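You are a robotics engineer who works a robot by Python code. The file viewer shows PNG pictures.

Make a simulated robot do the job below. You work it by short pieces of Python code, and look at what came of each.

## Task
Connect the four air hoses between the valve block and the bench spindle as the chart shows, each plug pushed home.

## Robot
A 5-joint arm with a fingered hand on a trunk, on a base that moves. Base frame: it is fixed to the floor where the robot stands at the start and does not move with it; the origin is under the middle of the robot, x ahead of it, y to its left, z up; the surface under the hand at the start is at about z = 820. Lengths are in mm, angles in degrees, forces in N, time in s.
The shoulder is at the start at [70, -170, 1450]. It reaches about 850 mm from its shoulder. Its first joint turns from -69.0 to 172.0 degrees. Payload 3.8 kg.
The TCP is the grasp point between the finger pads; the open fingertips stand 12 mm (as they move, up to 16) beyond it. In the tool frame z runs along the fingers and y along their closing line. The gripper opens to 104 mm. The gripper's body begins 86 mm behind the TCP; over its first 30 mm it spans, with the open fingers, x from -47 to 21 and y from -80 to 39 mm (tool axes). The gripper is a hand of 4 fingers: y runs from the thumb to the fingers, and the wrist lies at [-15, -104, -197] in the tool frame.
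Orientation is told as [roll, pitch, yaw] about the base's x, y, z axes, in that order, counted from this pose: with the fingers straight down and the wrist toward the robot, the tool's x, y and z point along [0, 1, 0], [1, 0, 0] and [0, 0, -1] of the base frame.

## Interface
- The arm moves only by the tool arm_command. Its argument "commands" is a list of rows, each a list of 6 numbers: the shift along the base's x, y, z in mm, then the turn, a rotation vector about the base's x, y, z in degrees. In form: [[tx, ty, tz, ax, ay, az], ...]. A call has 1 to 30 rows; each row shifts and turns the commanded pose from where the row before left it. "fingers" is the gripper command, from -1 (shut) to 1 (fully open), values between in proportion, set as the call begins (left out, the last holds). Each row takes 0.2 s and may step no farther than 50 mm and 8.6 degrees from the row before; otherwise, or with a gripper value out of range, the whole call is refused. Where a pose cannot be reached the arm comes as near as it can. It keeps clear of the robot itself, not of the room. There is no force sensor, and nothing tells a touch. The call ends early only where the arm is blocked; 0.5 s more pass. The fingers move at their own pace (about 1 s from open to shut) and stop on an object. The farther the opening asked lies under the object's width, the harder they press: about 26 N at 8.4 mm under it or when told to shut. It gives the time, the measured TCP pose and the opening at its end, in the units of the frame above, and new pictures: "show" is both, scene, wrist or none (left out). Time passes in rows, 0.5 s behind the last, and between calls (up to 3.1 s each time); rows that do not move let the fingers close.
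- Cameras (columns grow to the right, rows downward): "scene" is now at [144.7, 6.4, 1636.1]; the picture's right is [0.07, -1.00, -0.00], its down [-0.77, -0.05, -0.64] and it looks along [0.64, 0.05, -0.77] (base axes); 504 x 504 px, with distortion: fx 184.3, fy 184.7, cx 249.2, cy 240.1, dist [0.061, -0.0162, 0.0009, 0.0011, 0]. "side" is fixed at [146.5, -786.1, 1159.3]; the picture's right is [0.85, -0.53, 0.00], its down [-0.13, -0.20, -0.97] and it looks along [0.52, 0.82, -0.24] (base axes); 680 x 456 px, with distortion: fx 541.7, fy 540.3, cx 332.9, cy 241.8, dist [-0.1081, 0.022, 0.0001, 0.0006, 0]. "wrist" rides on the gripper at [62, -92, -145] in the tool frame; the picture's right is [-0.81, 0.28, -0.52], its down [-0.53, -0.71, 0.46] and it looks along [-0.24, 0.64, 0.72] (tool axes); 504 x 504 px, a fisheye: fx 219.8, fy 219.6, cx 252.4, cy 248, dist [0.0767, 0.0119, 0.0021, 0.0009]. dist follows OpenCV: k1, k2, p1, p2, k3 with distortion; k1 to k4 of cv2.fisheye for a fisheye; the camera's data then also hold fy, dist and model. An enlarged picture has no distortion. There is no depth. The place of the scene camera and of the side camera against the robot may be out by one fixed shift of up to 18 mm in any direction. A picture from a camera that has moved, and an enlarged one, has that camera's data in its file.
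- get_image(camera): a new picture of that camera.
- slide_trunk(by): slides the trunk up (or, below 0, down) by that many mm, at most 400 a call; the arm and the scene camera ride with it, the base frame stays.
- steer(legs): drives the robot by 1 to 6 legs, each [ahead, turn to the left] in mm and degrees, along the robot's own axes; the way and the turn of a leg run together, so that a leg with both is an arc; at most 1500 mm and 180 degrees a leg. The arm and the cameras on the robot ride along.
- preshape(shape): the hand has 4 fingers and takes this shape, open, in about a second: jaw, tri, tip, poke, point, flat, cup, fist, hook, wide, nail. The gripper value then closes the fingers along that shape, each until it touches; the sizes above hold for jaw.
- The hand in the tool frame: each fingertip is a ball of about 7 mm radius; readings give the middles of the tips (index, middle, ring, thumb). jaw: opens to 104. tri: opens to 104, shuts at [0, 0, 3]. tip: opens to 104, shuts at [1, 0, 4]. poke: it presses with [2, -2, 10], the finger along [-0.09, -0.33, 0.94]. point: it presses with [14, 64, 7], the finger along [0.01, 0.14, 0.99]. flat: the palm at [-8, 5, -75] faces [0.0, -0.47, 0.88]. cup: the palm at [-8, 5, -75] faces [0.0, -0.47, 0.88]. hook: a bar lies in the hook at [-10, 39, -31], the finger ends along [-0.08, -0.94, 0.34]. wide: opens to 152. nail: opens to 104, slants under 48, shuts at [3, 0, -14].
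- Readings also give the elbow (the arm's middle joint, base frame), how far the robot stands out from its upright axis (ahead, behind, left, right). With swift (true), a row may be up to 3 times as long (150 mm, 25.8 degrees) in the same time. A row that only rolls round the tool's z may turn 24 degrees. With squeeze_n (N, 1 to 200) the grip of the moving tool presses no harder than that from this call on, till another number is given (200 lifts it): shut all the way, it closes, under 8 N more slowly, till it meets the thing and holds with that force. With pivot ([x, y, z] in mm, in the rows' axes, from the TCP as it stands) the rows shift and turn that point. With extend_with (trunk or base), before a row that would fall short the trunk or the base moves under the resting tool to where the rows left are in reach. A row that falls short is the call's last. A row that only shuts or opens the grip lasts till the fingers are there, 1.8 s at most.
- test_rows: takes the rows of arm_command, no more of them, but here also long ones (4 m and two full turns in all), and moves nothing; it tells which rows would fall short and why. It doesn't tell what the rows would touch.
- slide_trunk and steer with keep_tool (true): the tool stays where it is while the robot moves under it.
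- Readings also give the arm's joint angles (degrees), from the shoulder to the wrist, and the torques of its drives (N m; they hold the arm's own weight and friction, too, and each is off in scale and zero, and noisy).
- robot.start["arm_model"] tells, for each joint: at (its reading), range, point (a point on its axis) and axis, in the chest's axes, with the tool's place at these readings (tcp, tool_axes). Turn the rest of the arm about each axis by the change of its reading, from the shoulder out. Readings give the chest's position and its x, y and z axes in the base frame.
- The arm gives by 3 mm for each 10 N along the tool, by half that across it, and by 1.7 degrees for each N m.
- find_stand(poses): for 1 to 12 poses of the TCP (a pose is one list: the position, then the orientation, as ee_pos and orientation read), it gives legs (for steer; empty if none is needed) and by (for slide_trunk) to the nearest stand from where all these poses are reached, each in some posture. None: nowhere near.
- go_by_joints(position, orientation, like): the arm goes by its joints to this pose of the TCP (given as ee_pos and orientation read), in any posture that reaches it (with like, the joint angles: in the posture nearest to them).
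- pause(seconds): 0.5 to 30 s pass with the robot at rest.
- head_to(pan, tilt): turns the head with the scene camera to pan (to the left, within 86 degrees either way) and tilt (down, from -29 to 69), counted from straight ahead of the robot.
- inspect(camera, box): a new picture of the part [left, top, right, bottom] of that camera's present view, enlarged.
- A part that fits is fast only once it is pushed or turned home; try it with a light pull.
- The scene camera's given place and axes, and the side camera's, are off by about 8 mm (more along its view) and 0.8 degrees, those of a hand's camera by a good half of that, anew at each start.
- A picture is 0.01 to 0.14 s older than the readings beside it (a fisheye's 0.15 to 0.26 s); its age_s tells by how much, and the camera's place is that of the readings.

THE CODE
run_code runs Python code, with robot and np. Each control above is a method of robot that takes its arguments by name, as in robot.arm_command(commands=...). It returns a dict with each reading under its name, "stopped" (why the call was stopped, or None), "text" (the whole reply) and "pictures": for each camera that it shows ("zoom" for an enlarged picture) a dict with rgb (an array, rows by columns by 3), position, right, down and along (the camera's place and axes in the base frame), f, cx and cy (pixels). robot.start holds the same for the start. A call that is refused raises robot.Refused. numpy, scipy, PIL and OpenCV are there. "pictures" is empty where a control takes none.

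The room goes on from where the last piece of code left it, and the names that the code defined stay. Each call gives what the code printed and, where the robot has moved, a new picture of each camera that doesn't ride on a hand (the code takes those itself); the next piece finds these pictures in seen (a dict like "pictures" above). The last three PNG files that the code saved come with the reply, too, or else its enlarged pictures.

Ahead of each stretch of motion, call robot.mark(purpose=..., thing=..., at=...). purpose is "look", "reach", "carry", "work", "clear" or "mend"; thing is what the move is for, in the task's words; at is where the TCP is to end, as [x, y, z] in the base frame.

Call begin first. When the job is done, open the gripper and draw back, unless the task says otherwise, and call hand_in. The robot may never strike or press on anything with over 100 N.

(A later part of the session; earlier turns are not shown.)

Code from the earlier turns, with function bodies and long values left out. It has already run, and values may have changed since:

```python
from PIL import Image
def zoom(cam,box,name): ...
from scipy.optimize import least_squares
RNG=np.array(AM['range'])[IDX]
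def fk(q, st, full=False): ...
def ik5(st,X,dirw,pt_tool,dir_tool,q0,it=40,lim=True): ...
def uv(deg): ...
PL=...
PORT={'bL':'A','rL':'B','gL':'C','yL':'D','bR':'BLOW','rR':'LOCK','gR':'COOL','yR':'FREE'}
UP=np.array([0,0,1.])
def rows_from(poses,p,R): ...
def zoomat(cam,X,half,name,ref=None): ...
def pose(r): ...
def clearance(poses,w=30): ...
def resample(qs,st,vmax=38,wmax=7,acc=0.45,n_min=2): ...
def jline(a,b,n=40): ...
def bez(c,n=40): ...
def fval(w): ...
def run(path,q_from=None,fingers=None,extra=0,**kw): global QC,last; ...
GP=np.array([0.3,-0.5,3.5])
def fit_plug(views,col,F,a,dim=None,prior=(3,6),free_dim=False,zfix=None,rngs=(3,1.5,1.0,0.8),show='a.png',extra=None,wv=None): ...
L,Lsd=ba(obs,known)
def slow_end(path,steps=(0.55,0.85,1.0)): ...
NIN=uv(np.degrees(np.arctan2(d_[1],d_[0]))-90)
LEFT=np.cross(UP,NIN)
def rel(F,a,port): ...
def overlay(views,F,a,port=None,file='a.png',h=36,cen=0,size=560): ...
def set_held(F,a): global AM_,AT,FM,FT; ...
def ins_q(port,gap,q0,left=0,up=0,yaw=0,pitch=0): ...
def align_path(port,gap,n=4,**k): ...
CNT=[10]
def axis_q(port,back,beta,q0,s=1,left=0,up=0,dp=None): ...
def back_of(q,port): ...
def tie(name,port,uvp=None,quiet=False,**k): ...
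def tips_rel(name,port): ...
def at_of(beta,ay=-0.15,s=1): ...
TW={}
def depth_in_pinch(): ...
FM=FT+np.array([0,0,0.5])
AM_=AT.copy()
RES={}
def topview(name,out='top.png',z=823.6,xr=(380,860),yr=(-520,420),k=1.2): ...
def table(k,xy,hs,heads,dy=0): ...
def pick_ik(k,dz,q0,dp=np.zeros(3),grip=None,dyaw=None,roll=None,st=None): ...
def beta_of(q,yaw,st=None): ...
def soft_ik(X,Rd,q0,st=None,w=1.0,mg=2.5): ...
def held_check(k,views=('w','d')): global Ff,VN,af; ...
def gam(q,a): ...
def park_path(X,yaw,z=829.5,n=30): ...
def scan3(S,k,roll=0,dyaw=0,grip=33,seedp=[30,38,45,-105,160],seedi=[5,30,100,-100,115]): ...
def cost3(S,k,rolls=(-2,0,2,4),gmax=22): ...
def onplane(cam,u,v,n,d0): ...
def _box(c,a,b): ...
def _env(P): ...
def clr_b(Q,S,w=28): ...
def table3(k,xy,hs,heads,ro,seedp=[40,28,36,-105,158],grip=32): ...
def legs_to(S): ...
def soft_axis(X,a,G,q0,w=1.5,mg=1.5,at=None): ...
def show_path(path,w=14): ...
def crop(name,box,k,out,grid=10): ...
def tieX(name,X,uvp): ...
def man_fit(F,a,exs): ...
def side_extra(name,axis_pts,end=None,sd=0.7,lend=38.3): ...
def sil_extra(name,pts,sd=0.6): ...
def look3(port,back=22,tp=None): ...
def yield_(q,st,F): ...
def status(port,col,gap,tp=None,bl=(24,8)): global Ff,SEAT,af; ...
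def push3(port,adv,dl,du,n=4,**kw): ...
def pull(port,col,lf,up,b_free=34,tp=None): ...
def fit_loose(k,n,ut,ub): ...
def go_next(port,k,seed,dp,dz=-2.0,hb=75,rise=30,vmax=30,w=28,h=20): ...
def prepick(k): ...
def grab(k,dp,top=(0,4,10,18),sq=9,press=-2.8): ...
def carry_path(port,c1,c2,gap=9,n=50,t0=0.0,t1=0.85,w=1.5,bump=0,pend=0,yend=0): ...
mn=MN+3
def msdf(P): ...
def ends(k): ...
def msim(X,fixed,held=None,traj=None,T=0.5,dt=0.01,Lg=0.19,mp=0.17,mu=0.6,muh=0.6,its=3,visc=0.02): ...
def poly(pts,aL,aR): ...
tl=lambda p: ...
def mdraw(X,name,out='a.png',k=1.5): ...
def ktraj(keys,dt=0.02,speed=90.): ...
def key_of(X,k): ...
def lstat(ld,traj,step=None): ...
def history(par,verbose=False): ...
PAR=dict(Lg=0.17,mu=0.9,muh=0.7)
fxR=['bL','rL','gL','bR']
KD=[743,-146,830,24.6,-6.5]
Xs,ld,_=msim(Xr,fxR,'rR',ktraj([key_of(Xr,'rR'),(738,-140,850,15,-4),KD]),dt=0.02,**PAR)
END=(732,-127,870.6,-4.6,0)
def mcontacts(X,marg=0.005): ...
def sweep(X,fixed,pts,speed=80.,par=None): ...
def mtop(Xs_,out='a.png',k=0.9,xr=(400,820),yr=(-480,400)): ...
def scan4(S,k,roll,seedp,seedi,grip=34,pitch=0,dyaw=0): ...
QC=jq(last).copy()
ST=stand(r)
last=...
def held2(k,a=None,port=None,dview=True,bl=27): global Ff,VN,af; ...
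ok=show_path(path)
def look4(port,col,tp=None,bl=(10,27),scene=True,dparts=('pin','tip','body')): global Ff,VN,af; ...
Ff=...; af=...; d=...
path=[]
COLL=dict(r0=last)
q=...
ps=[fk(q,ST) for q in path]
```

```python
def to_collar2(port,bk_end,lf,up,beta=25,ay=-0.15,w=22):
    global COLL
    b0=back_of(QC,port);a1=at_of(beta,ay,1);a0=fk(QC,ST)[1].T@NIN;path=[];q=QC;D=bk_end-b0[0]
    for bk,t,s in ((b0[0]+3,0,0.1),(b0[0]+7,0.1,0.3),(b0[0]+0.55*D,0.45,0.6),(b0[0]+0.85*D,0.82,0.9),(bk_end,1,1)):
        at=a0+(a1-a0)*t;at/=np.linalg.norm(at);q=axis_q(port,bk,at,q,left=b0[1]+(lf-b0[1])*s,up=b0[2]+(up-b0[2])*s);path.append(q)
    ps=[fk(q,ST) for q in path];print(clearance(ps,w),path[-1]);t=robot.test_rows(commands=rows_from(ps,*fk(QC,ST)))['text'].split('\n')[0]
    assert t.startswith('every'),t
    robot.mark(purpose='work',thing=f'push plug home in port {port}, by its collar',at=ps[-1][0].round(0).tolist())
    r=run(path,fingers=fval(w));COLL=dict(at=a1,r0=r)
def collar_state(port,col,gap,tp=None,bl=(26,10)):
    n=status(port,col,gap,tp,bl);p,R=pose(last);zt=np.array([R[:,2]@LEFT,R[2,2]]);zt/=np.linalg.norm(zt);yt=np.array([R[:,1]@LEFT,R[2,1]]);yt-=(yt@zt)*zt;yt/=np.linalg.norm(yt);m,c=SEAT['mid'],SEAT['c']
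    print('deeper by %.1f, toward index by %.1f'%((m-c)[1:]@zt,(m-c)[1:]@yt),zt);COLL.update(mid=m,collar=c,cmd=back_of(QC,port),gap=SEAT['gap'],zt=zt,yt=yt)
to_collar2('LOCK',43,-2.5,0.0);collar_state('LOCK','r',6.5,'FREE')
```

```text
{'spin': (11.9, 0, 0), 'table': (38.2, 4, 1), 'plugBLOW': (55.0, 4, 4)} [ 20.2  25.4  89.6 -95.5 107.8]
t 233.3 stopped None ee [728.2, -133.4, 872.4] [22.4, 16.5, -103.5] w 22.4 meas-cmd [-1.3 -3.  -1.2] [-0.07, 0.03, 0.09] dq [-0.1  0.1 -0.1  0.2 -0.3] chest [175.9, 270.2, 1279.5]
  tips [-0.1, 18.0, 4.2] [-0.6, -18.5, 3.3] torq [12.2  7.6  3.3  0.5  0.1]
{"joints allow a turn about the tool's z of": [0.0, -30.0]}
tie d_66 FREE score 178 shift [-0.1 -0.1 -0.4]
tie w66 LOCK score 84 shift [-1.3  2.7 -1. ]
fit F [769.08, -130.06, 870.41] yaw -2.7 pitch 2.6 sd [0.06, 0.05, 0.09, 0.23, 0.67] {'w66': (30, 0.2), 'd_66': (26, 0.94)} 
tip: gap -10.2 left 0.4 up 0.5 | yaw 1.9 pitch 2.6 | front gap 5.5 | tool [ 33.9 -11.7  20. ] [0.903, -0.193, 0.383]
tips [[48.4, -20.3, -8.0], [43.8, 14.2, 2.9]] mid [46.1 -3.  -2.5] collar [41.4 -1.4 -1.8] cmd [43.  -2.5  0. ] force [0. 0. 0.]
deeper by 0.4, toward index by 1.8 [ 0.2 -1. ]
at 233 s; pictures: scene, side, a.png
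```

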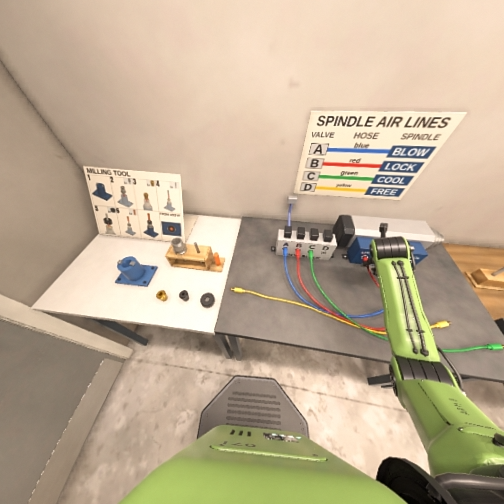

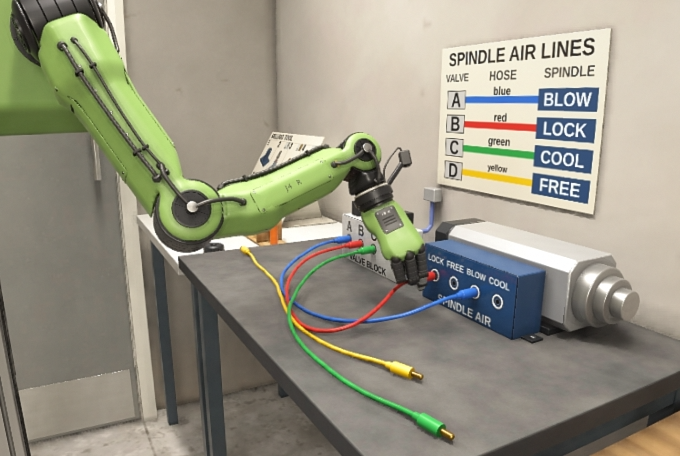

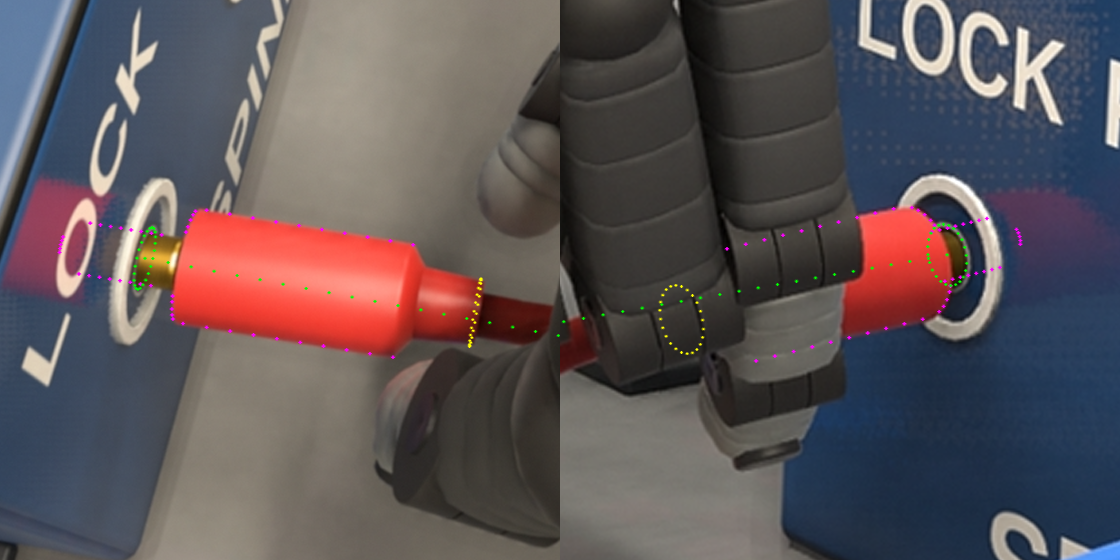

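```python
print(yield_(QC,ST,15*NIN))
def push4(port,adv_to,dl,du,bl_left=0.8,deep=0.8,sq=24):
    c=COLL;d=(c['collar']-c['mid'])[1:]+deep*c['zt'];lf=c['cmd'][1]+d[0]+bl_left*np.sign(d[0])*min(1,abs(d[0]));up=c['cmd'][2]+d[1];db=c['cmd'][0]-c['mid'][0];b0=c['gap']+35.7+db
    COLL.update(lf=lf,up=up,db=db);q=axis_q(port,b0,c['at'],QC,left=lf,up=up);print('base',np.array([b0,lf,up,db]))
    if np.linalg.norm(np.array([b0,lf,up])-c['cmd'])>2.2: r=run([q]);COLL['r0']=r
    path=[q]*3;l1,u1=lf-c['collar'][1],up-c['collar'][2];COLL.update(l1=l1,u1=u1);q=axis_q(port,b0-0.7,c['at'],q,left=l1,up=u1);path.append(q)
    for t in np.arange(1,6)/5: q=axis_q(port,b0-0.7+(adv_to+db-b0+0.7)*t,c['at'],q,left=l1+dl*t,up=u1+du*t);path.append(q)
    return run(path,fingers=-1,squeeze_n=sq)
r=push4('LOCK',26.0,2.2,1.5);n=status('LOCK','r',2,'FREE')
```

```text
(array([ 6.1, -0.6,  2.1,  3.1,  0.4]), array([-7.6, -0.7, -4.2]))
base [38.   0.1 -0.  -3.1]
t 234.0 stopped None ee [733.5, -130.3, 872.0] [22.1, 17.0, -104.0] w 22.4 meas-cmd [-1.2 -2.1 -1.6] [-0.04, 0.23, -0.32] dq [-0.   0.1 -0.2 -0.   0.1] chest [175.9, 270.3, 1279.4]
  tips [-0.1, 18.0, 4.2] [-0.6, -18.5, 3.3] torq [12.3  7.6  3.3  0.6  0.1]
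{"joints allow a turn about the tool's z of": [0.0, -30.0]}
t 237.1 stopped None ee [742.4, -127.0, 873.4] [21.2, 18.0, -104.2] w 5.8 meas-cmd [-7.7 -1.1 -3.4] [0.03, 0.92, -0.24] dq [-0.5  0.1  0.1 -0.6 -0.1] chest [174.7, 269.0, 1278.8]
  tips [0.7, 10.9, 3.3] [-2.9, -6.1, 1.3] torq [18.9  6.2  6.9  3.7  0.4]
{"joints allow a turn about the tool's z of": [0.0, -20.0]}
tie d_67 FREE score 179 shift [-0.1 -0.1 -0.4]
tie w67 LOCK score 65 shift [ 0.3  2.5 -0.5]
fit F [774.31, -130.38, 870.94] yaw -2.1 pitch 7.1 sd [0.07, 0.05, 0.08, 0.28, 0.73] {'w67': (30, 0.42), 'd_67': (19, 0.72)} 
tip: gap -15.3 left 0.6 up 2.3 | yaw 2.5 pitch 7.1 | front gap 0.2 | tool [28.3 -3.6 15. ] [0.924, -0.237, 0.301]
tips [[31.9, -6.4, -3.8], [33.3, 10.1, 2.0]] mid [32.6  1.8 -0.9] collar [35.9 -1.6 -4.1] cmd [22.9  3.7  3.3] force [13.2  4.   3.1]
at 237 s; pictures: scene, side, a.png
```

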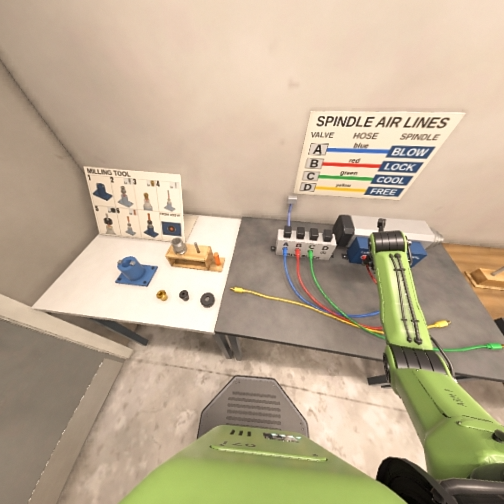

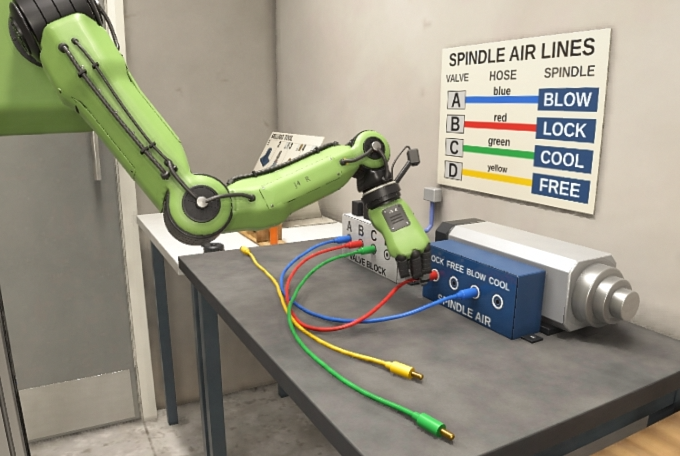

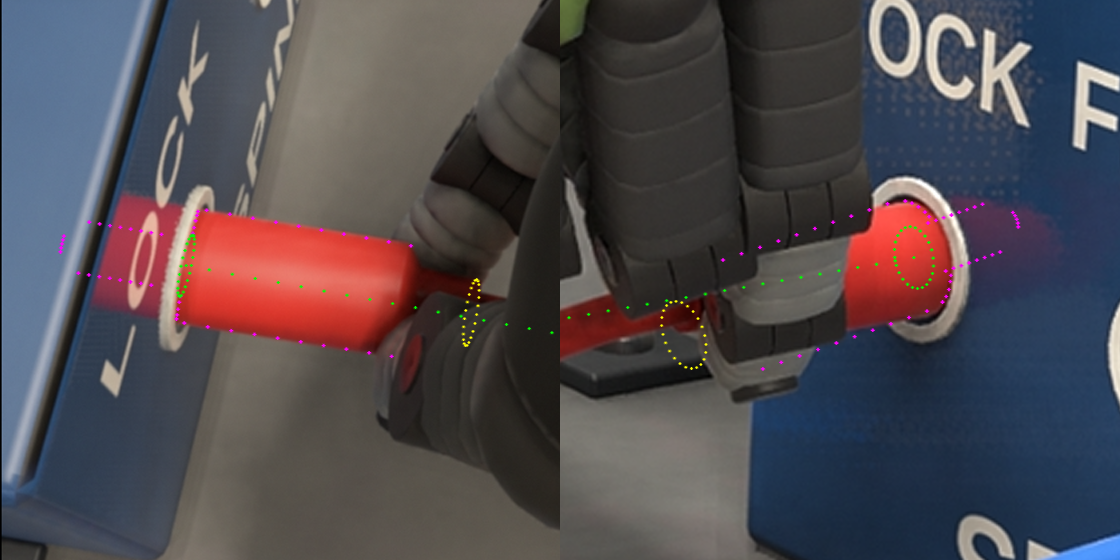

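```python
n=pull('LOCK','r',1.0,1.2,31.0,'FREE')
zoom('side',[375,350,515,444],'d_r7');zoom('side',[230,215,590,456],'d_all4');topview('d_all4')
Image.open('a.png').save('c.png')
```

```text
t 238.4 stopped None ee [738.5, -128.7, 872.2] [22.7, 17.3, -103.6] w 4.7 meas-cmd [ 2.7 -1.3 -0.8] [-0.04, -0.38, -0.1] dq [ 0.1  0.2 -0.2  0.5  0.2] chest [179.3, 270.2, 1278.8]
  tips [0.8, 8.8, 4.5] [-0.1, -9.1, 2.4] torq [ 9.3  8.8  2.3 -0.9 -0. ]
{"joints allow a turn about the tool's z of": [0.0, -30.0]}
tie d_68 FREE score 179 shift [-0.1 -0.1 -0.4]
tie w68 LOCK score 80 shift [ 0.7  2.3 -0.4]
fit F [774.44, -130.3, 870.95] yaw -2.3 pitch 6.9 sd [0.06, 0.05, 0.08, 0.27, 0.72] {'w68': (30, 0.21), 'd_68': (23, 0.66)} 
tip: gap -15.4 left 0.6 up 2.3 | yaw 2.3 pitch 6.9 | front gap 0.1 | tool [31.3 -6.2 16.6] [0.92, -0.221, 0.323]
tips [[34.2, -6.5, -5.1], [33.2, 10.2, 1.7]] mid [33.7  1.9 -1.7] collar [35.8 -1.4 -4. ] cmd [37.   1.  -0.6] force [-7.1 -1.9  0.4]
d_r7 4.58 times; it has an f, cx and cy of its own 2483.0 -185.7 -499.6 (455, 680, 3)
d_all4 1.81 times; it has an f, cx and cy of its own 981.8 192.6 49.8 (455, 680, 3)
at 238 s; pictures: scene, side, d_all4.png, top.png, c.png
```

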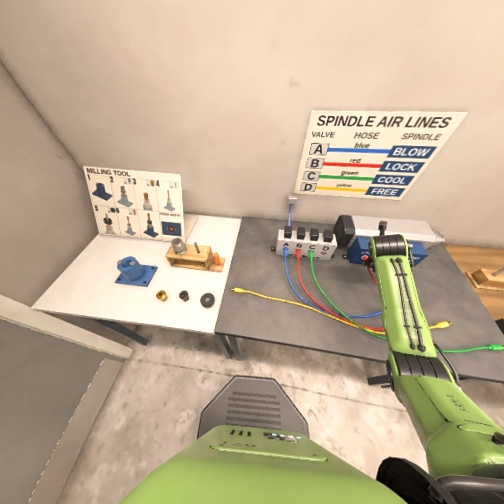

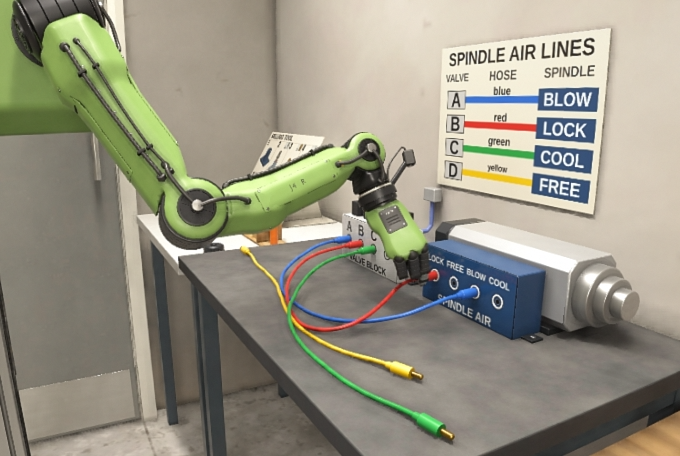

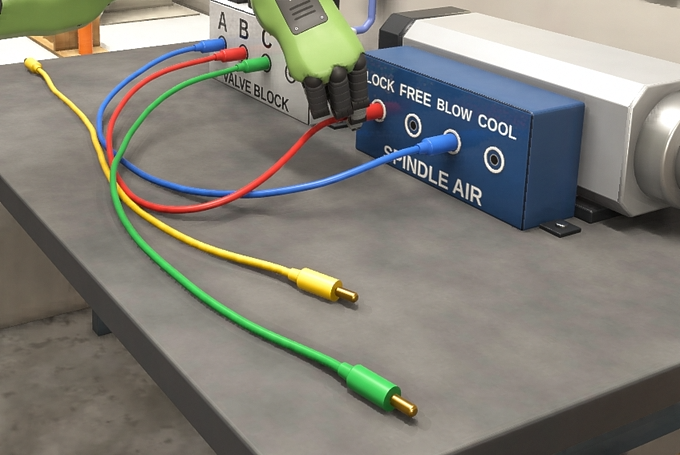

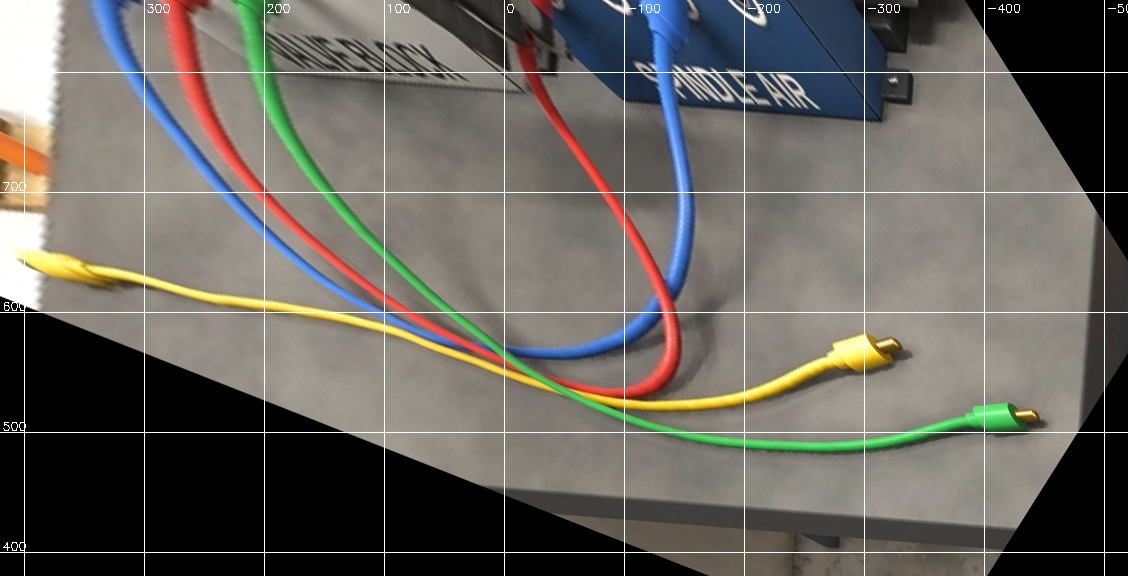

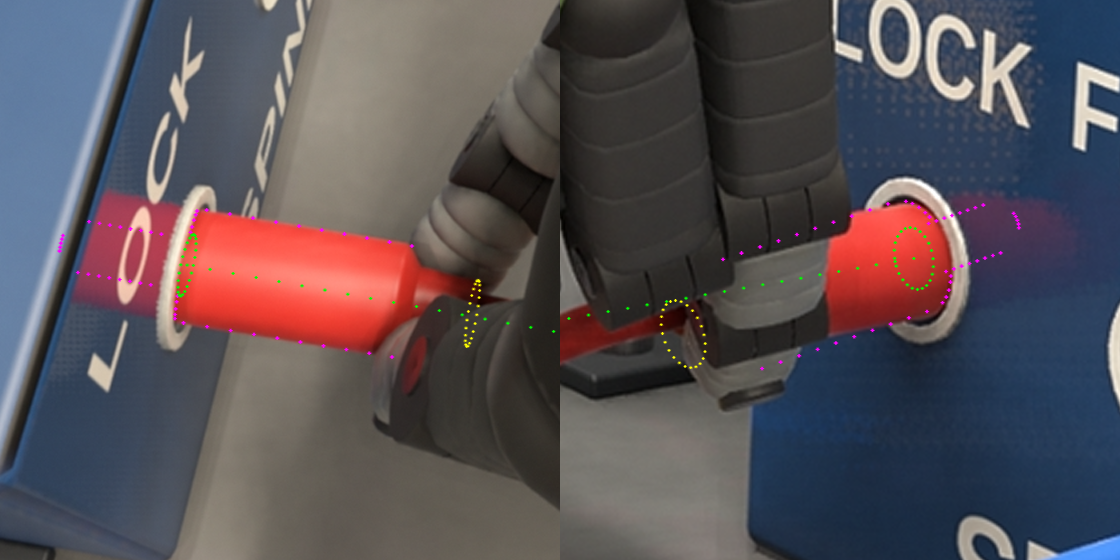

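```python
DONE=['A','B','C','BLOW','LOCK']
fit_loose('yR','d_r7',(225,127),(62,68));fit_loose('gR','d_r7',(373,413),(192,311))
def home_key(port,gap=0): return (*(L[port]-(18+gap)*NIN),-4.585,0)
tr=ktraj([KD,(732,-142,845,15,-3),END,home_key('LOCK')]);XA,_,_=msim(Xs,fxR,'rR',tr,dt=0.02,**PAR);fxA=fxR+['rR']
for k in ('gR','yR','yL'):
    F,a=RES[k];tr=ktraj([key_of(XA,k),(*(F-18*a),np.degrees(np.arctan2(a[1],a[0])),0)]);print(k,np.round(key_of(XA,k)),(F-18*a).round(0));XA,_,_=msim(XA,fxA,k,tr,dt=0.02,**PAR)
XA,_,_=msim(XA,fxA,T=0.5,dt=0.02,**PAR);mdraw(XA,'d_all4','b.png');print([np.round(key_of(XA,k)) for k in ('gR','yR','yL')])
GK={'direct':[(506,-415,845,-80,3),(560,-405,868,-62,6),(630,-370,875,-38,6),(685,-315,873,-15,3),home_key('COOL',24.65)],
    'wide':[(506,-415,845,-80,3),(570,-425,865,-60,6),(660,-400,875,-35,6),(700,-335,873,-12,3),home_key('COOL',24.65)]}
outs=[XA]
for nm,keys in GK.items():
    tr=ktraj([key_of(XA,'gR')]+keys);X,ld,_=msim(XA,fxA,'gR',tr,dt=0.02,**PAR);print(nm);lstat(ld,tr,22);outs.append(X)
mtop(outs,k=0.75)
```

```text
fit F [563.78, -320.31, 828.4] yaw -74.5 pitch -0.0 sd [0.09, 0.13, 0.05, 0.36, 0.11] {'d_r7': (41, 0.36)} 
fit F [507.81, -433.3, 828.4] yaw -84.1 pitch -0.0 sd [0.07, 0.1, 0.05, 0.23, 0.11] {'d_r7': (41, 0.08)} 
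gR [ 503. -420.  828.  -80.    2.] [ 506. -415.  828.]
yR [ 566. -302.  828.  -71.    2.] [ 559. -303.  828.]
yL [629. 341. 828.  83.   2.] [630. 337. 828.]
[array([ 506., -415.,  828.,  -80.,    2.]), array([ 559., -303.,  828.,  -73.,    2.]), array([630., 337., 828.,  84.,   3.])]
direct
   [ 506. -415.  835.] yaw  -80 F ax/left/up [-0.27, -0.03, -0.33] M nose-up 9 yaw -1
   [ 514. -414.  855.] yaw  -77 F ax/left/up [-0.2, -0.02, -0.38] M nose-up 16 yaw -4
   [ 552. -407.  867.] yaw  -65 F ax/left/up [-0.16, -0.0, -0.38] M nose-up 17 yaw -8
   [ 587. -395.  872.] yaw  -53 F ax/left/up [-0.1, -0.02, -0.38] M nose-up 18 yaw -10
   [ 621. -376.  875.] yaw  -41 F ax/left/up [-0.01, -0.07, -0.37] M nose-up 19 yaw -8
   [ 651. -352.  875.] yaw  -29 F ax/left/up [0.04, -0.12, -0.37] M nose-up 20 yaw -8
   [ 677. -324.  873.] yaw  -18 F ax/left/up [0.07, -0.15, -0.36] M nose-up 21 yaw -7
   [ 699. -299.  872.] yaw  -10 F ax/left/up [0.05, -0.15, -0.36] M nose-up 22 yaw -7
   [ 718. -278.  871.] yaw   -5 F ax/left/up [0.03, -0.14, -0.37] M nose-up 23 yaw -7
   [ 720. -276.  871.] yaw   -5 F ax/left/up [0.03, -0.13, -0.37] M nose-up 23 yaw -8
wide
   [ 506. -415.  835.] yaw  -80 F ax/left/up [-0.27, -0.03, -0.33] M nose-up 10 yaw -1
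   [ 513. -417.  853.] yaw  -77 F ax/left/up [-0.23, -0.01, -0.37] M nose-up 15 yaw -5
   [ 551. -423.  862.] yaw  -66 F ax/left/up [-0.26, 0.06, -0.37] M nose-up 15 yaw -14
   [ 589. -424.  868.] yaw  -55 F ax/left/up [-0.25, 0.09, -0.37] M nose-up 16 yaw -20
   [ 630. -414.  873.] yaw  -45 F ax/left/up [-0.23, 0.1, -0.37] M nose-up 17 yaw -22
   [ 662. -398.  875.] yaw  -34 F ax/left/up [-0.19, 0.1, -0.37] M nose-up 17 yaw -25
   [ 685. -369.  874.] yaw  -21 F ax/left/up [0.03, -0.05, -0.36] M nose-up 19 yaw -19
   [ 701. -333.  873.] yaw  -12 F ax/left/up [0.06, -0.1, -0.36] M nose-up 20 yaw -15
   [ 712. -303.  872.] yaw   -7 F ax/left/up [0.07, -0.14, -0.36] M nose-up 22 yaw -11
   [ 720. -277.  871.] yaw   -5 F ax/left/up [0.12, -0.2, -0.35] M nose-up 21 yaw -3
   [ 720. -276.  871.] yaw   -5 F ax/left/up [0.1, -0.19, -0.35] M nose-up 22 yaw -3
at 238 s; pictures: b.png, a.png
```

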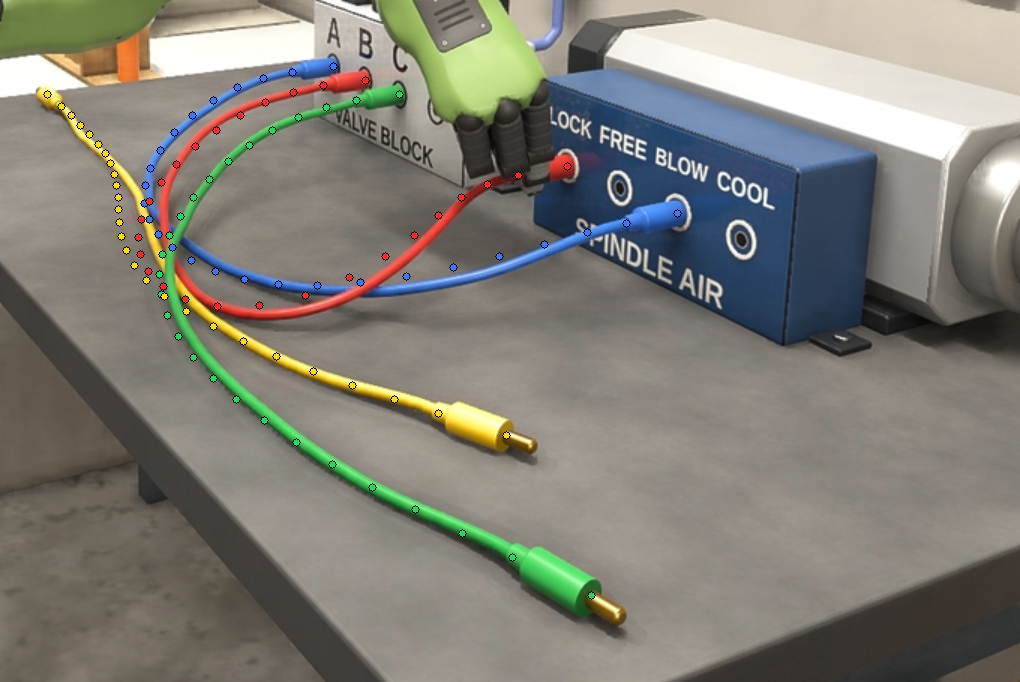

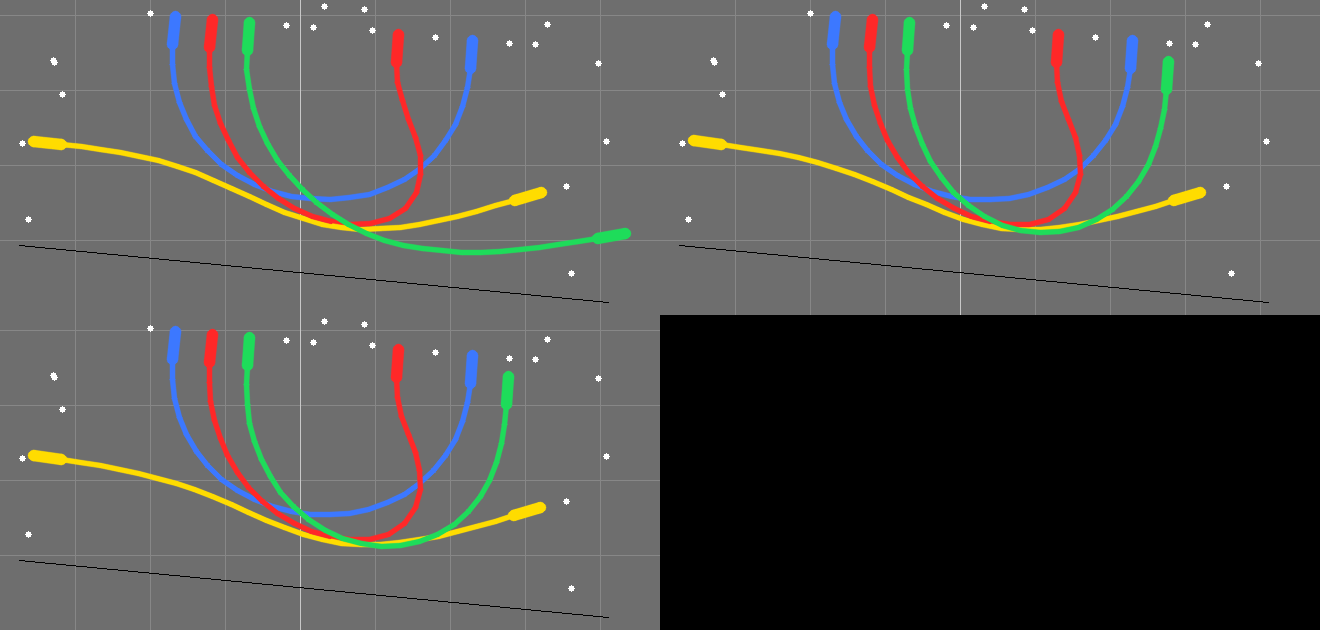

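```python
tr=ktraj([key_of(XA,'gR')]+GK['direct']+[home_key('COOL')]);XG,_,_=msim(XA,fxA,'gR',tr,dt=0.02,**PAR);fxG=fxA+['gR'];print([np.round(key_of(XG,k)) for k in ('yR','yL')])
def trial(X,fx,k,keys,step=25,name=''):
    tr=ktraj([key_of(X,k)]+keys);X2,ld,hs=msim(X,fx,k,tr,dt=0.02,**PAR);print(name,k,'min x %.0f'%(hs[:,3*mn:,0].min()*1000),'min z %.0f'%(hs[:,3*mn:,2].min()*1000));lstat(ld,tr,step);return X2
def seat_(X,fx,k): return msim(X,fx,k,ktraj([key_of(X,k),home_key(PORT[k])]),dt=0.02,**PAR)[0]
Y1=trial(XG,fxG,'yR',[(562,-302,850,-68,4),(600,-290,885,-50,8),(660,-250,903,-25,9),(700,-200,897,-10,6),home_key('FREE',24.65)],name='R first')
Y1=seat_(Y1,fxG,'yR');k0=key_of(Y1,'yL');print(np.round(k0))
Y2=trial(Y1,fxG+['yR'],'yL',[(k0[0]+5,k0[1]-3,852,k0[3]-5,4),(670,k0[1]-60,890,40,8),(700,170,905,10,9),(720,80,902,-5,8),(735,30,885,-5,3),home_key('D',24.65)],name='L second')
mtop([XG,Y1,Y2],k=0.75)
```

```text
[array([ 559., -303.,  828.,  -73.,    2.]), array([630., 338., 828.,  82.,   3.])]
R first yR min x 514 min z 823
   [ 559. -303.  834.] yaw  -72 F ax/left/up [-0.56, 0.01, -0.31] M nose-up 8 yaw -5
   [ 569. -300.  862.] yaw  -63 F ax/left/up [-0.65, 0.16, -0.41] M nose-up 17 yaw -20
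   [ 598. -291.  884.] yaw  -51 F ax/left/up [-0.33, 0.16, -0.39] M nose-up 18 yaw -27
   [ 630. -273.  897.] yaw  -37 F ax/left/up [-0.15, 0.11, -0.39] M nose-up 21 yaw -29
   [ 662. -248.  903.] yaw  -24 F ax/left/up [-0.01, -0.01, -0.37] M nose-up 22 yaw -23
   [ 689. -214.  900.] yaw  -14 F ax/left/up [0.14, -0.19, -0.32] M nose-up 21 yaw -8
   [ 712. -189.  889.] yaw   -7 F ax/left/up [0.12, -0.2, -0.32] M nose-up 20 yaw -4
   [ 728. -177.  871.] yaw   -5 F ax/left/up [0.1, -0.18, -0.33] M nose-up 19 yaw -5
   [ 728. -177.  871.] yaw   -5 F ax/left/up [0.1, -0.17, -0.33] M nose-up 19 yaw -6
[632. 335. 828.  70.   2.]
L second yL min x 477 min z 823
   [633. 335. 834.] yaw   69 F ax/left/up [-0.13, 0.02, -0.32] M nose-up 9 yaw -1
   [641. 328. 860.] yaw   61 F ax/left/up [0.03, 0.08, -0.39] M nose-up 19 yaw -4
   [657. 302. 880.] yaw   50 F ax/left/up [0.09, 0.13, -0.39] M nose-up 22 yaw -5
   [673. 267. 892.] yaw   37 F ax/left/up [0.07, 0.16, -0.4] M nose-up 24 yaw -5
   [686. 227. 900.] yaw   24 F ax/left/up [0.08, 0.2, -0.38] M nose-up 24 yaw -6
   [697. 182. 905.] yaw   13 F ax/left/up [0.06, 0.23, -0.36] M nose-up 23 yaw -8
   [707. 139. 905.] yaw    3 F ax/left/up [0.06, 0.28, -0.34] M nose-up 22 yaw -12
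   [716.  97. 903.] yaw   -4 F ax/left/up [0.04, 0.31, -0.33] M nose-up 21 yaw -16
   [725.  59. 898.] yaw   -5 F ax/left/up [0.05, 0.34, -0.34] M nose-up 20 yaw -24
   [735.  30. 885.] yaw   -5 F ax/left/up [0.05, 0.34, -0.35] M nose-up 21 yaw -28
   [744.  22. 871.] yaw   -5 F ax/left/up [0.04, 0.33, -0.37] M nose-up 23 yaw -27
   [744.  22. 871.] yaw   -5 F ax/left/up [0.04, 0.33, -0.37] M nose-up 23 yaw -27
at 238 s; pictures: a.png
```

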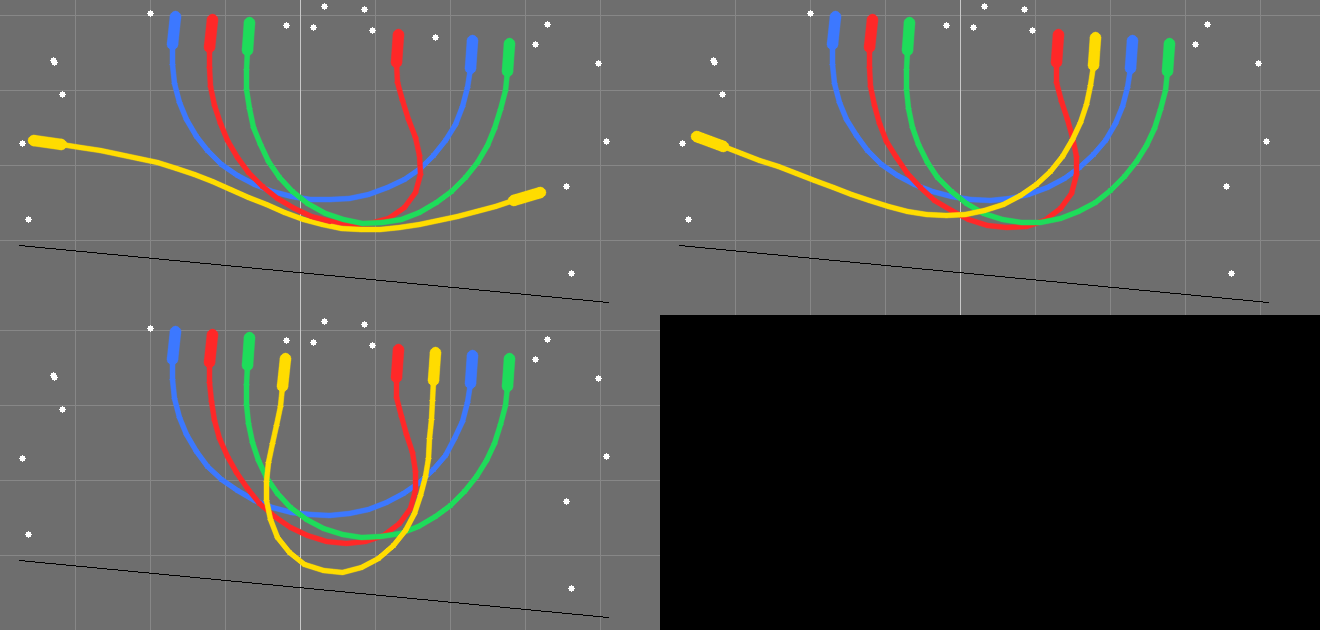

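```python
GRIP=33.;dp=np.array([-0.7,-1.5,-0.5]);ST[:]=[176.5,270.3,-0.3,1279.0]
for ro in (-1,0,0.7,1.5):
  for dyw in (-4,0,4):
    o=[]
    for z in (-2.5,20):
        try: q=pick_ik('gR',z,[25,42,45,-92,150],dp,roll=ro,dyaw=dyw);o.append('b%.0f %s'%(beta_of(q,PL['gR'][1]),q.round(0)))
        except AssertionError as e: o.append('fail %.1f'%e.args[0][0])
    print(ro,dyw,o)
TW['gR']=(0,0.3);path,ok=go_next('LOCK','gR',[25,42,45,-92,150],dp,dz=-2.0,hb=80,vmax=36)
```

```text
-1 -4 ['fail 22.8', 'fail 10.0']
-1 0 ['fail 5.7', 'b25 [  26.   46.   44. -100.  149.]']
-1 4 ['b23 [ 26.  45.  41. -96. 146.]', 'b29 [  20.   47.   53. -100.  152.]']
0 -4 ['fail 6.9', 'b23 [  32.   46.   37. -100.  149.]']
0 0 ['fail 0.7', 'b29 [  23.   46.   49. -101.  154.]']
0 4 ['b28 [ 22.  45.  47. -96. 151.]', 'b32 [  17.   47.   56. -100.  155.]']
0.7 -4 ['fail 7.2', 'b27 [  27.   46.   43. -100.  154.]']
0.7 0 ['b26 [ 26.  45.  41. -96. 152.]', 'b31 [  21.   46.   51. -101.  156.]']
0.7 4 ['b30 [ 20.  45.  50. -96. 154.]', 'b34 [  16.   47.   57. -100.  157.]']
1.5 -4 ['fail 0.5', 'b30 [  25.   46.   46. -101.  157.]']
1.5 0 ['b29 [ 23.  45.  45. -96. 155.]', 'b33 [  19.   46.   53. -100.  158.]']
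1.5 4 ['b31 [ 18.  45.  52. -95. 156.]', 'b35 [ 15.  47.  59. -99. 159.]']
18 [[740.0, -126.0, 871.0], [740.0, -126.0, 871.0], [737.0, -127.0, 881.0], [728.0, -139.0, 898.0], [713.0, -170.0, 895.0], [697.0, -201.0, 889.0], [679.0, -231.0, 884.0], [660.0, -260.0, 880.0], [640.0, -288.0, 877.0], [618.0, -315.0, 874.0], [595.0, -341.0, 873.0], [570.0, -366.0, 872.0], [544.0, -389.0, 870.0], [517.0, -410.0, 863.0], [505.0, -418.0, 841.0], [505.0, -418.0, 830.0], [505.0, -418.0, 827.0], [505.0, -418.0, 827.0]] {'spin': (26.7, 0, 0), 'table': (-1.1, 15, 0), 'plugBLOW': (8.6, 3, 1), 'plugLOCK': (10.9, 0, 1)} [ 28.5  45.1  37.9 -95.4 149.2] beta 23.516860747166355
every row is in reach
at 238 s; pictures: scene, side
```

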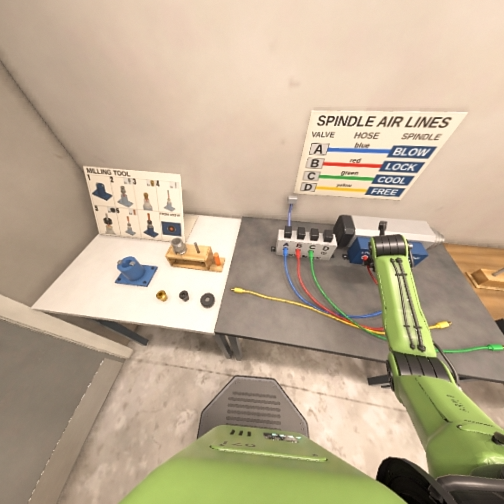

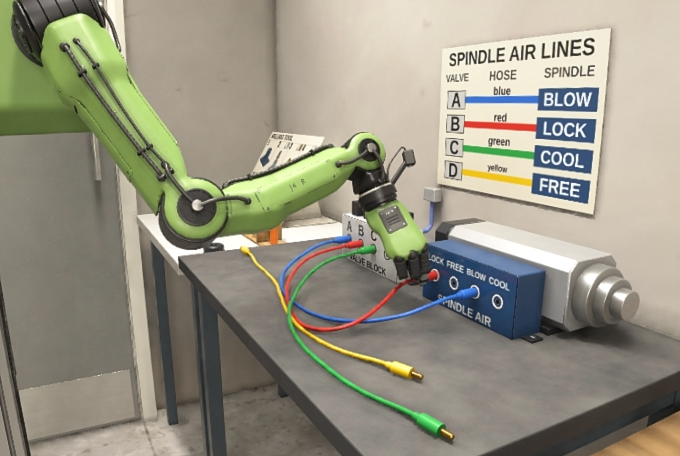

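```python
BETA={}
_pick_ik=pick_ik
def pick_ik(k,dz,q0,dp=np.zeros(3),st=None,**kw):
    if k not in BETA: return _pick_ik(k,dz,q0,dp,st=st,**kw)
    tip,yaw=PL[k];b=np.radians(BETA[k]);q,e=ik5(ST if st is None else st,np.array(tip)-GRIP*uv(yaw)+UP*dz-dp,uv(yaw+TW.get(k,(0,0))[0]),GP,np.array([np.cos(b),0,np.sin(b)]),q0);assert e<0.05,(e,q);return q
def cart_arc(qa,qb,ctrl,n=40,st=None):
    st=ST if st is None else st;pa,Ra=fk(qa,st);pb,Rb=fk(qb,st);Ps=bez([pa+Ra@GP,*[np.array(c,float) for c in ctrl],pb+Rb@GP],n);s=np.r_[0,np.cumsum(np.linalg.norm(np.diff(Ps,axis=0),axis=1))];s/=s[-1];out=[qa]
    for i in range(1,n):
        q0=qa+(qb-qa)*s[i];lo,hi=RNG[:,0]+1,RNG[:,1]-1
        out.append(least_squares(lambda q:np.r_[(lambda pr:pr[0]+pr[1]@GP-Ps[i])(fk(q,st))*3,0.15*(q-q0)*[0.5,0.7,0.5,1,1]],np.clip(q0,lo+.01,hi-.01),bounds=(lo,hi)).x)
    return out+[qb]
def go_next(port,k,seed,dp,dz=-2.0,c1=(0,0,40),c2=(0,0,70),vmax=34,w=28,h=18):
    b=back_of(QC,port);q0=axis_q(port,b[0]-3,COLL['at'],QC,left=b[1],up=b[2]+1);p,R=fk(q0,ST);v=-R[:,2]+0.5*UP;v/=np.linalg.norm(v);X=p+R@GP
    X1=X+24*v;qa=soft_ik(X1,R,q0);q1=pick_ik(k,h,seed,dp);p1,R1=fk(q1,ST)
    d=jline(q0,qa,6)[:-1]+cart_arc(qa,q1,[X1+c1,p1+R1@GP+c2]);q=q1
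    for z in np.linspace(h,dz,10)[1:]: q=pick_ik(k,z,q,dp);d.append(q)
    path=np.r_[[q0,q0],slow_end(resample(d,ST,vmax=vmax,wmax=7.5),(0.7,1.0))];ps=[fk(q,ST) for q in path]
    print(len(path),[(p+R@GP).round(0).tolist() for p,R in ps],clearance(ps[2:],w),path[-1],'beta %.1f roll %.1f'%(beta_of(path[-1],PL[k][1]),gam(path[-1],0)));print(path[2::2].round(0).tolist())
    t=robot.test_rows(commands=rows_from(ps,*fk(QC,ST))[:30])['text'].split('\n')[0];print(t);return path,t.startswith('every') and len(path)<=30
BETA['gR']=21.;TW['gR']=(1.5,0);path,ok=go_next('LOCK','gR',[28,45,38,-95,149],dp,dz=-2.3,c1=(-25,-10,40),c2=(25,25,60))
```

```text
20 [[740.0, -126.0, 871.0], [740.0, -126.0, 871.0], [737.0, -127.0, 880.0], [726.0, -134.0, 900.0], [705.0, -157.0, 909.0], [685.0, -182.0, 912.0], [665.0, -207.0, 912.0], [645.0, -233.0, 911.0], [625.0, -259.0, 908.0], [607.0, -284.0, 905.0], [591.0, -305.0, 901.0], [575.0, -327.0, 896.0], [561.0, -346.0, 891.0], [553.0, -357.0, 887.0], [547.0, -364.0, 884.0], [529.0, -388.0, 873.0], [511.0, -410.0, 857.0], [505.0, -418.0, 836.0], [505.0, -418.0, 829.0], [505.0, -418.0, 826.0]] {'spin': (26.5, 0, 0), 'table': (-1.6, 17, 0), 'plugBLOW': (39.0, 3, 1), 'plugLOCK': (10.6, 0, 1)} [ 30.   45.3  35.7 -94.9 145.7] beta 21.0 roll -0.4
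[[22.0, 25.0, 89.0, -97.0, 107.0], [18.0, 30.0, 97.0, -103.0, 111.0], [15.0, 36.0, 98.0, -106.0, 117.0], [14.0, 41.0, 94.0, -110.0, 123.0], [16.0, 43.0, 83.0, -113.0, 128.0], [22.0, 44.0, 69.0, -114.0, 133.0], [31.0, 44.0, 52.0, -113.0, 136.0], [30.0, 46.0, 41.0, -103.0, 143.0], [30.0, 45.0, 36.0, -96.0, 146.0]]
every row is in reach
at 238 s; pictures: scene, side
```

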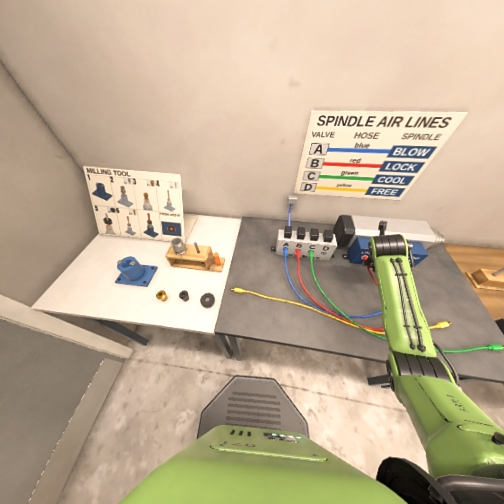

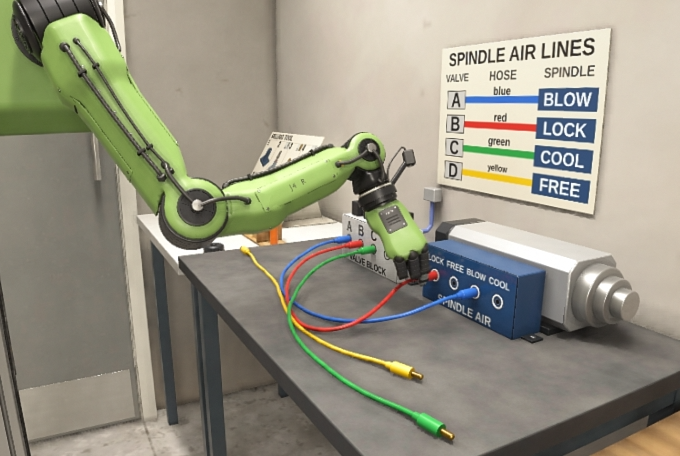

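```python
TW['gR']=(-0.5,0);path,ok=go_next('LOCK','gR',[28,45,38,-95,149],dp,dz=-2.3,c1=(-25,-10,32),c2=(15,18,36))
if ok:
    robot.mark(purpose='reach',thing='free plug of the green hose',at=fk(path[-1],ST)[0].round(0).tolist())
    r=run(path,fingers=fval(28));Fp,ap=prepick('gR')
```

```text
20 [[740.0, -126.0, 871.0], [740.0, -126.0, 871.0], [737.0, -127.0, 880.0], [726.0, -134.0, 899.0], [704.0, -158.0, 904.0], [683.0, -183.0, 904.0], [663.0, -208.0, 903.0], [643.0, -234.0, 901.0], [623.0, -260.0, 897.0], [606.0, -283.0, 893.0], [591.0, -302.0, 890.0], [576.0, -323.0, 885.0], [563.0, -340.0, 881.0], [559.0, -347.0, 879.0], [549.0, -359.0, 876.0], [530.0, -384.0, 867.0], [512.0, -409.0, 855.0], [505.0, -418.0, 836.0], [505.0, -418.0, 829.0], [505.0, -418.0, 826.0]] {'spin': (26.5, 0, 0), 'table': (-1.3, 17, 0), 'plugBLOW': (32.4, 4, 1), 'plugLOCK': (10.6, 0, 1)} [ 31.6  45.3  33.4 -94.5 146.8] beta 21.0 roll 0.3
[[22.0, 25.0, 89.0, -97.0, 107.0], [18.0, 30.0, 96.0, -103.0, 111.0], [15.0, 36.0, 96.0, -106.0, 117.0], [14.0, 40.0, 91.0, -110.0, 124.0], [18.0, 42.0, 80.0, -113.0, 129.0], [24.0, 43.0, 65.0, -114.0, 134.0], [33.0, 43.0, 49.0, -113.0, 137.0], [32.0, 46.0, 39.0, -102.0, 144.0], [31.0, 45.0, 34.0, -95.0, 147.0]]
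every row is in reach
t 242.9 stopped None ee [501.4, -418.7, 831.5] [21.1, 0.3, -174.8] w 29.6 meas-cmd [-2.9 -2.6  2.1] [-0.1, 0.01, -0.19] dq [-0.   0.3 -0.  -0.  -0.1] chest [176.0, 272.2, 1277.8]
  tips [-0.9, 20.6, 4.5] [-0.4, -22.8, 3.3] torq [ 8.5 10.3  0.4  0.3 -0. ]
{"joints allow a turn about the tool's z of": [10.0, 0.0]}
fit F [505.27, -436.85, 828.41] yaw -84.2 pitch -0.0 sd [0.04, 0.04, 0.05, 0.2, 0.11] {'w69': (51, 0.23)} 
tips (behind front, left of axis, z) [[17.9, -22.6, 826.9], [17.4, 20.8, 828.4]]
at 243 s; pictures: scene, side, a.png
```

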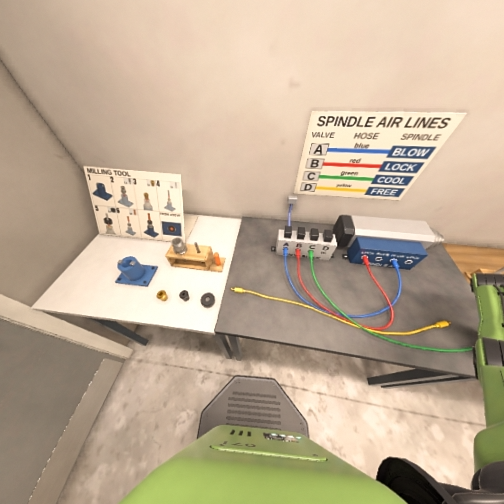

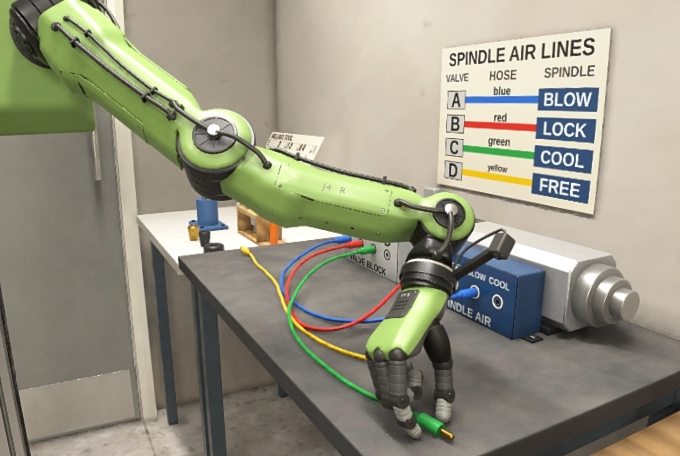

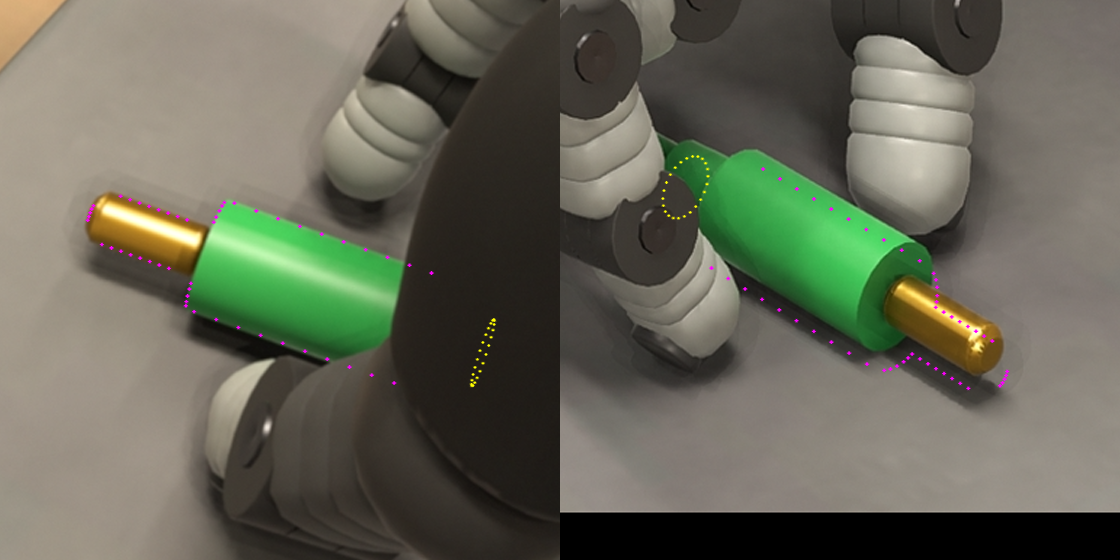

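```python
robot.mark(purpose='carry',thing='green hose plug to port COOL',at=(L['COOL']-42*NIN).round(0).tolist())
r=grab('gR',dp,top=(0,4,10,17),sq=11,press=-2.6);held_check('gR');depth_in_pinch()
```

```text
t 245.2 stopped None ee [502.3, -417.8, 846.5] [21.1, -1.1, -174.9] w 9.2 meas-cmd [-2.  -1.7 -2.2] [-0.1, 0.0, -0.29] dq [-0.   0.1 -0.1  0.2  0.1] chest [178.0, 268.7, 1279.3]
  tips [0.6, 10.1, 4.3] [1.7, -15.3, 2.9] torq [10.  14.4  2.1 -0.1  0.2]
{"joints allow a turn about the tool's z of": [10.0, 0.0]}
fit F [506.41, -434.62, 845.43] yaw -82.4 pitch 2.0 sd [0.02, 0.03, 0.02, 0.15, 0.17] {'w70': (47, 0.39), 'd_70': (36, 0.12)} 
tool [15.6 -2.6  7.1] [0.944, -0.043, 0.326]
grip 14.8 behind the front; axis beyond the tips by -1.4; tips 25.5 apart
at 245 s; pictures: scene, side, a.png
```

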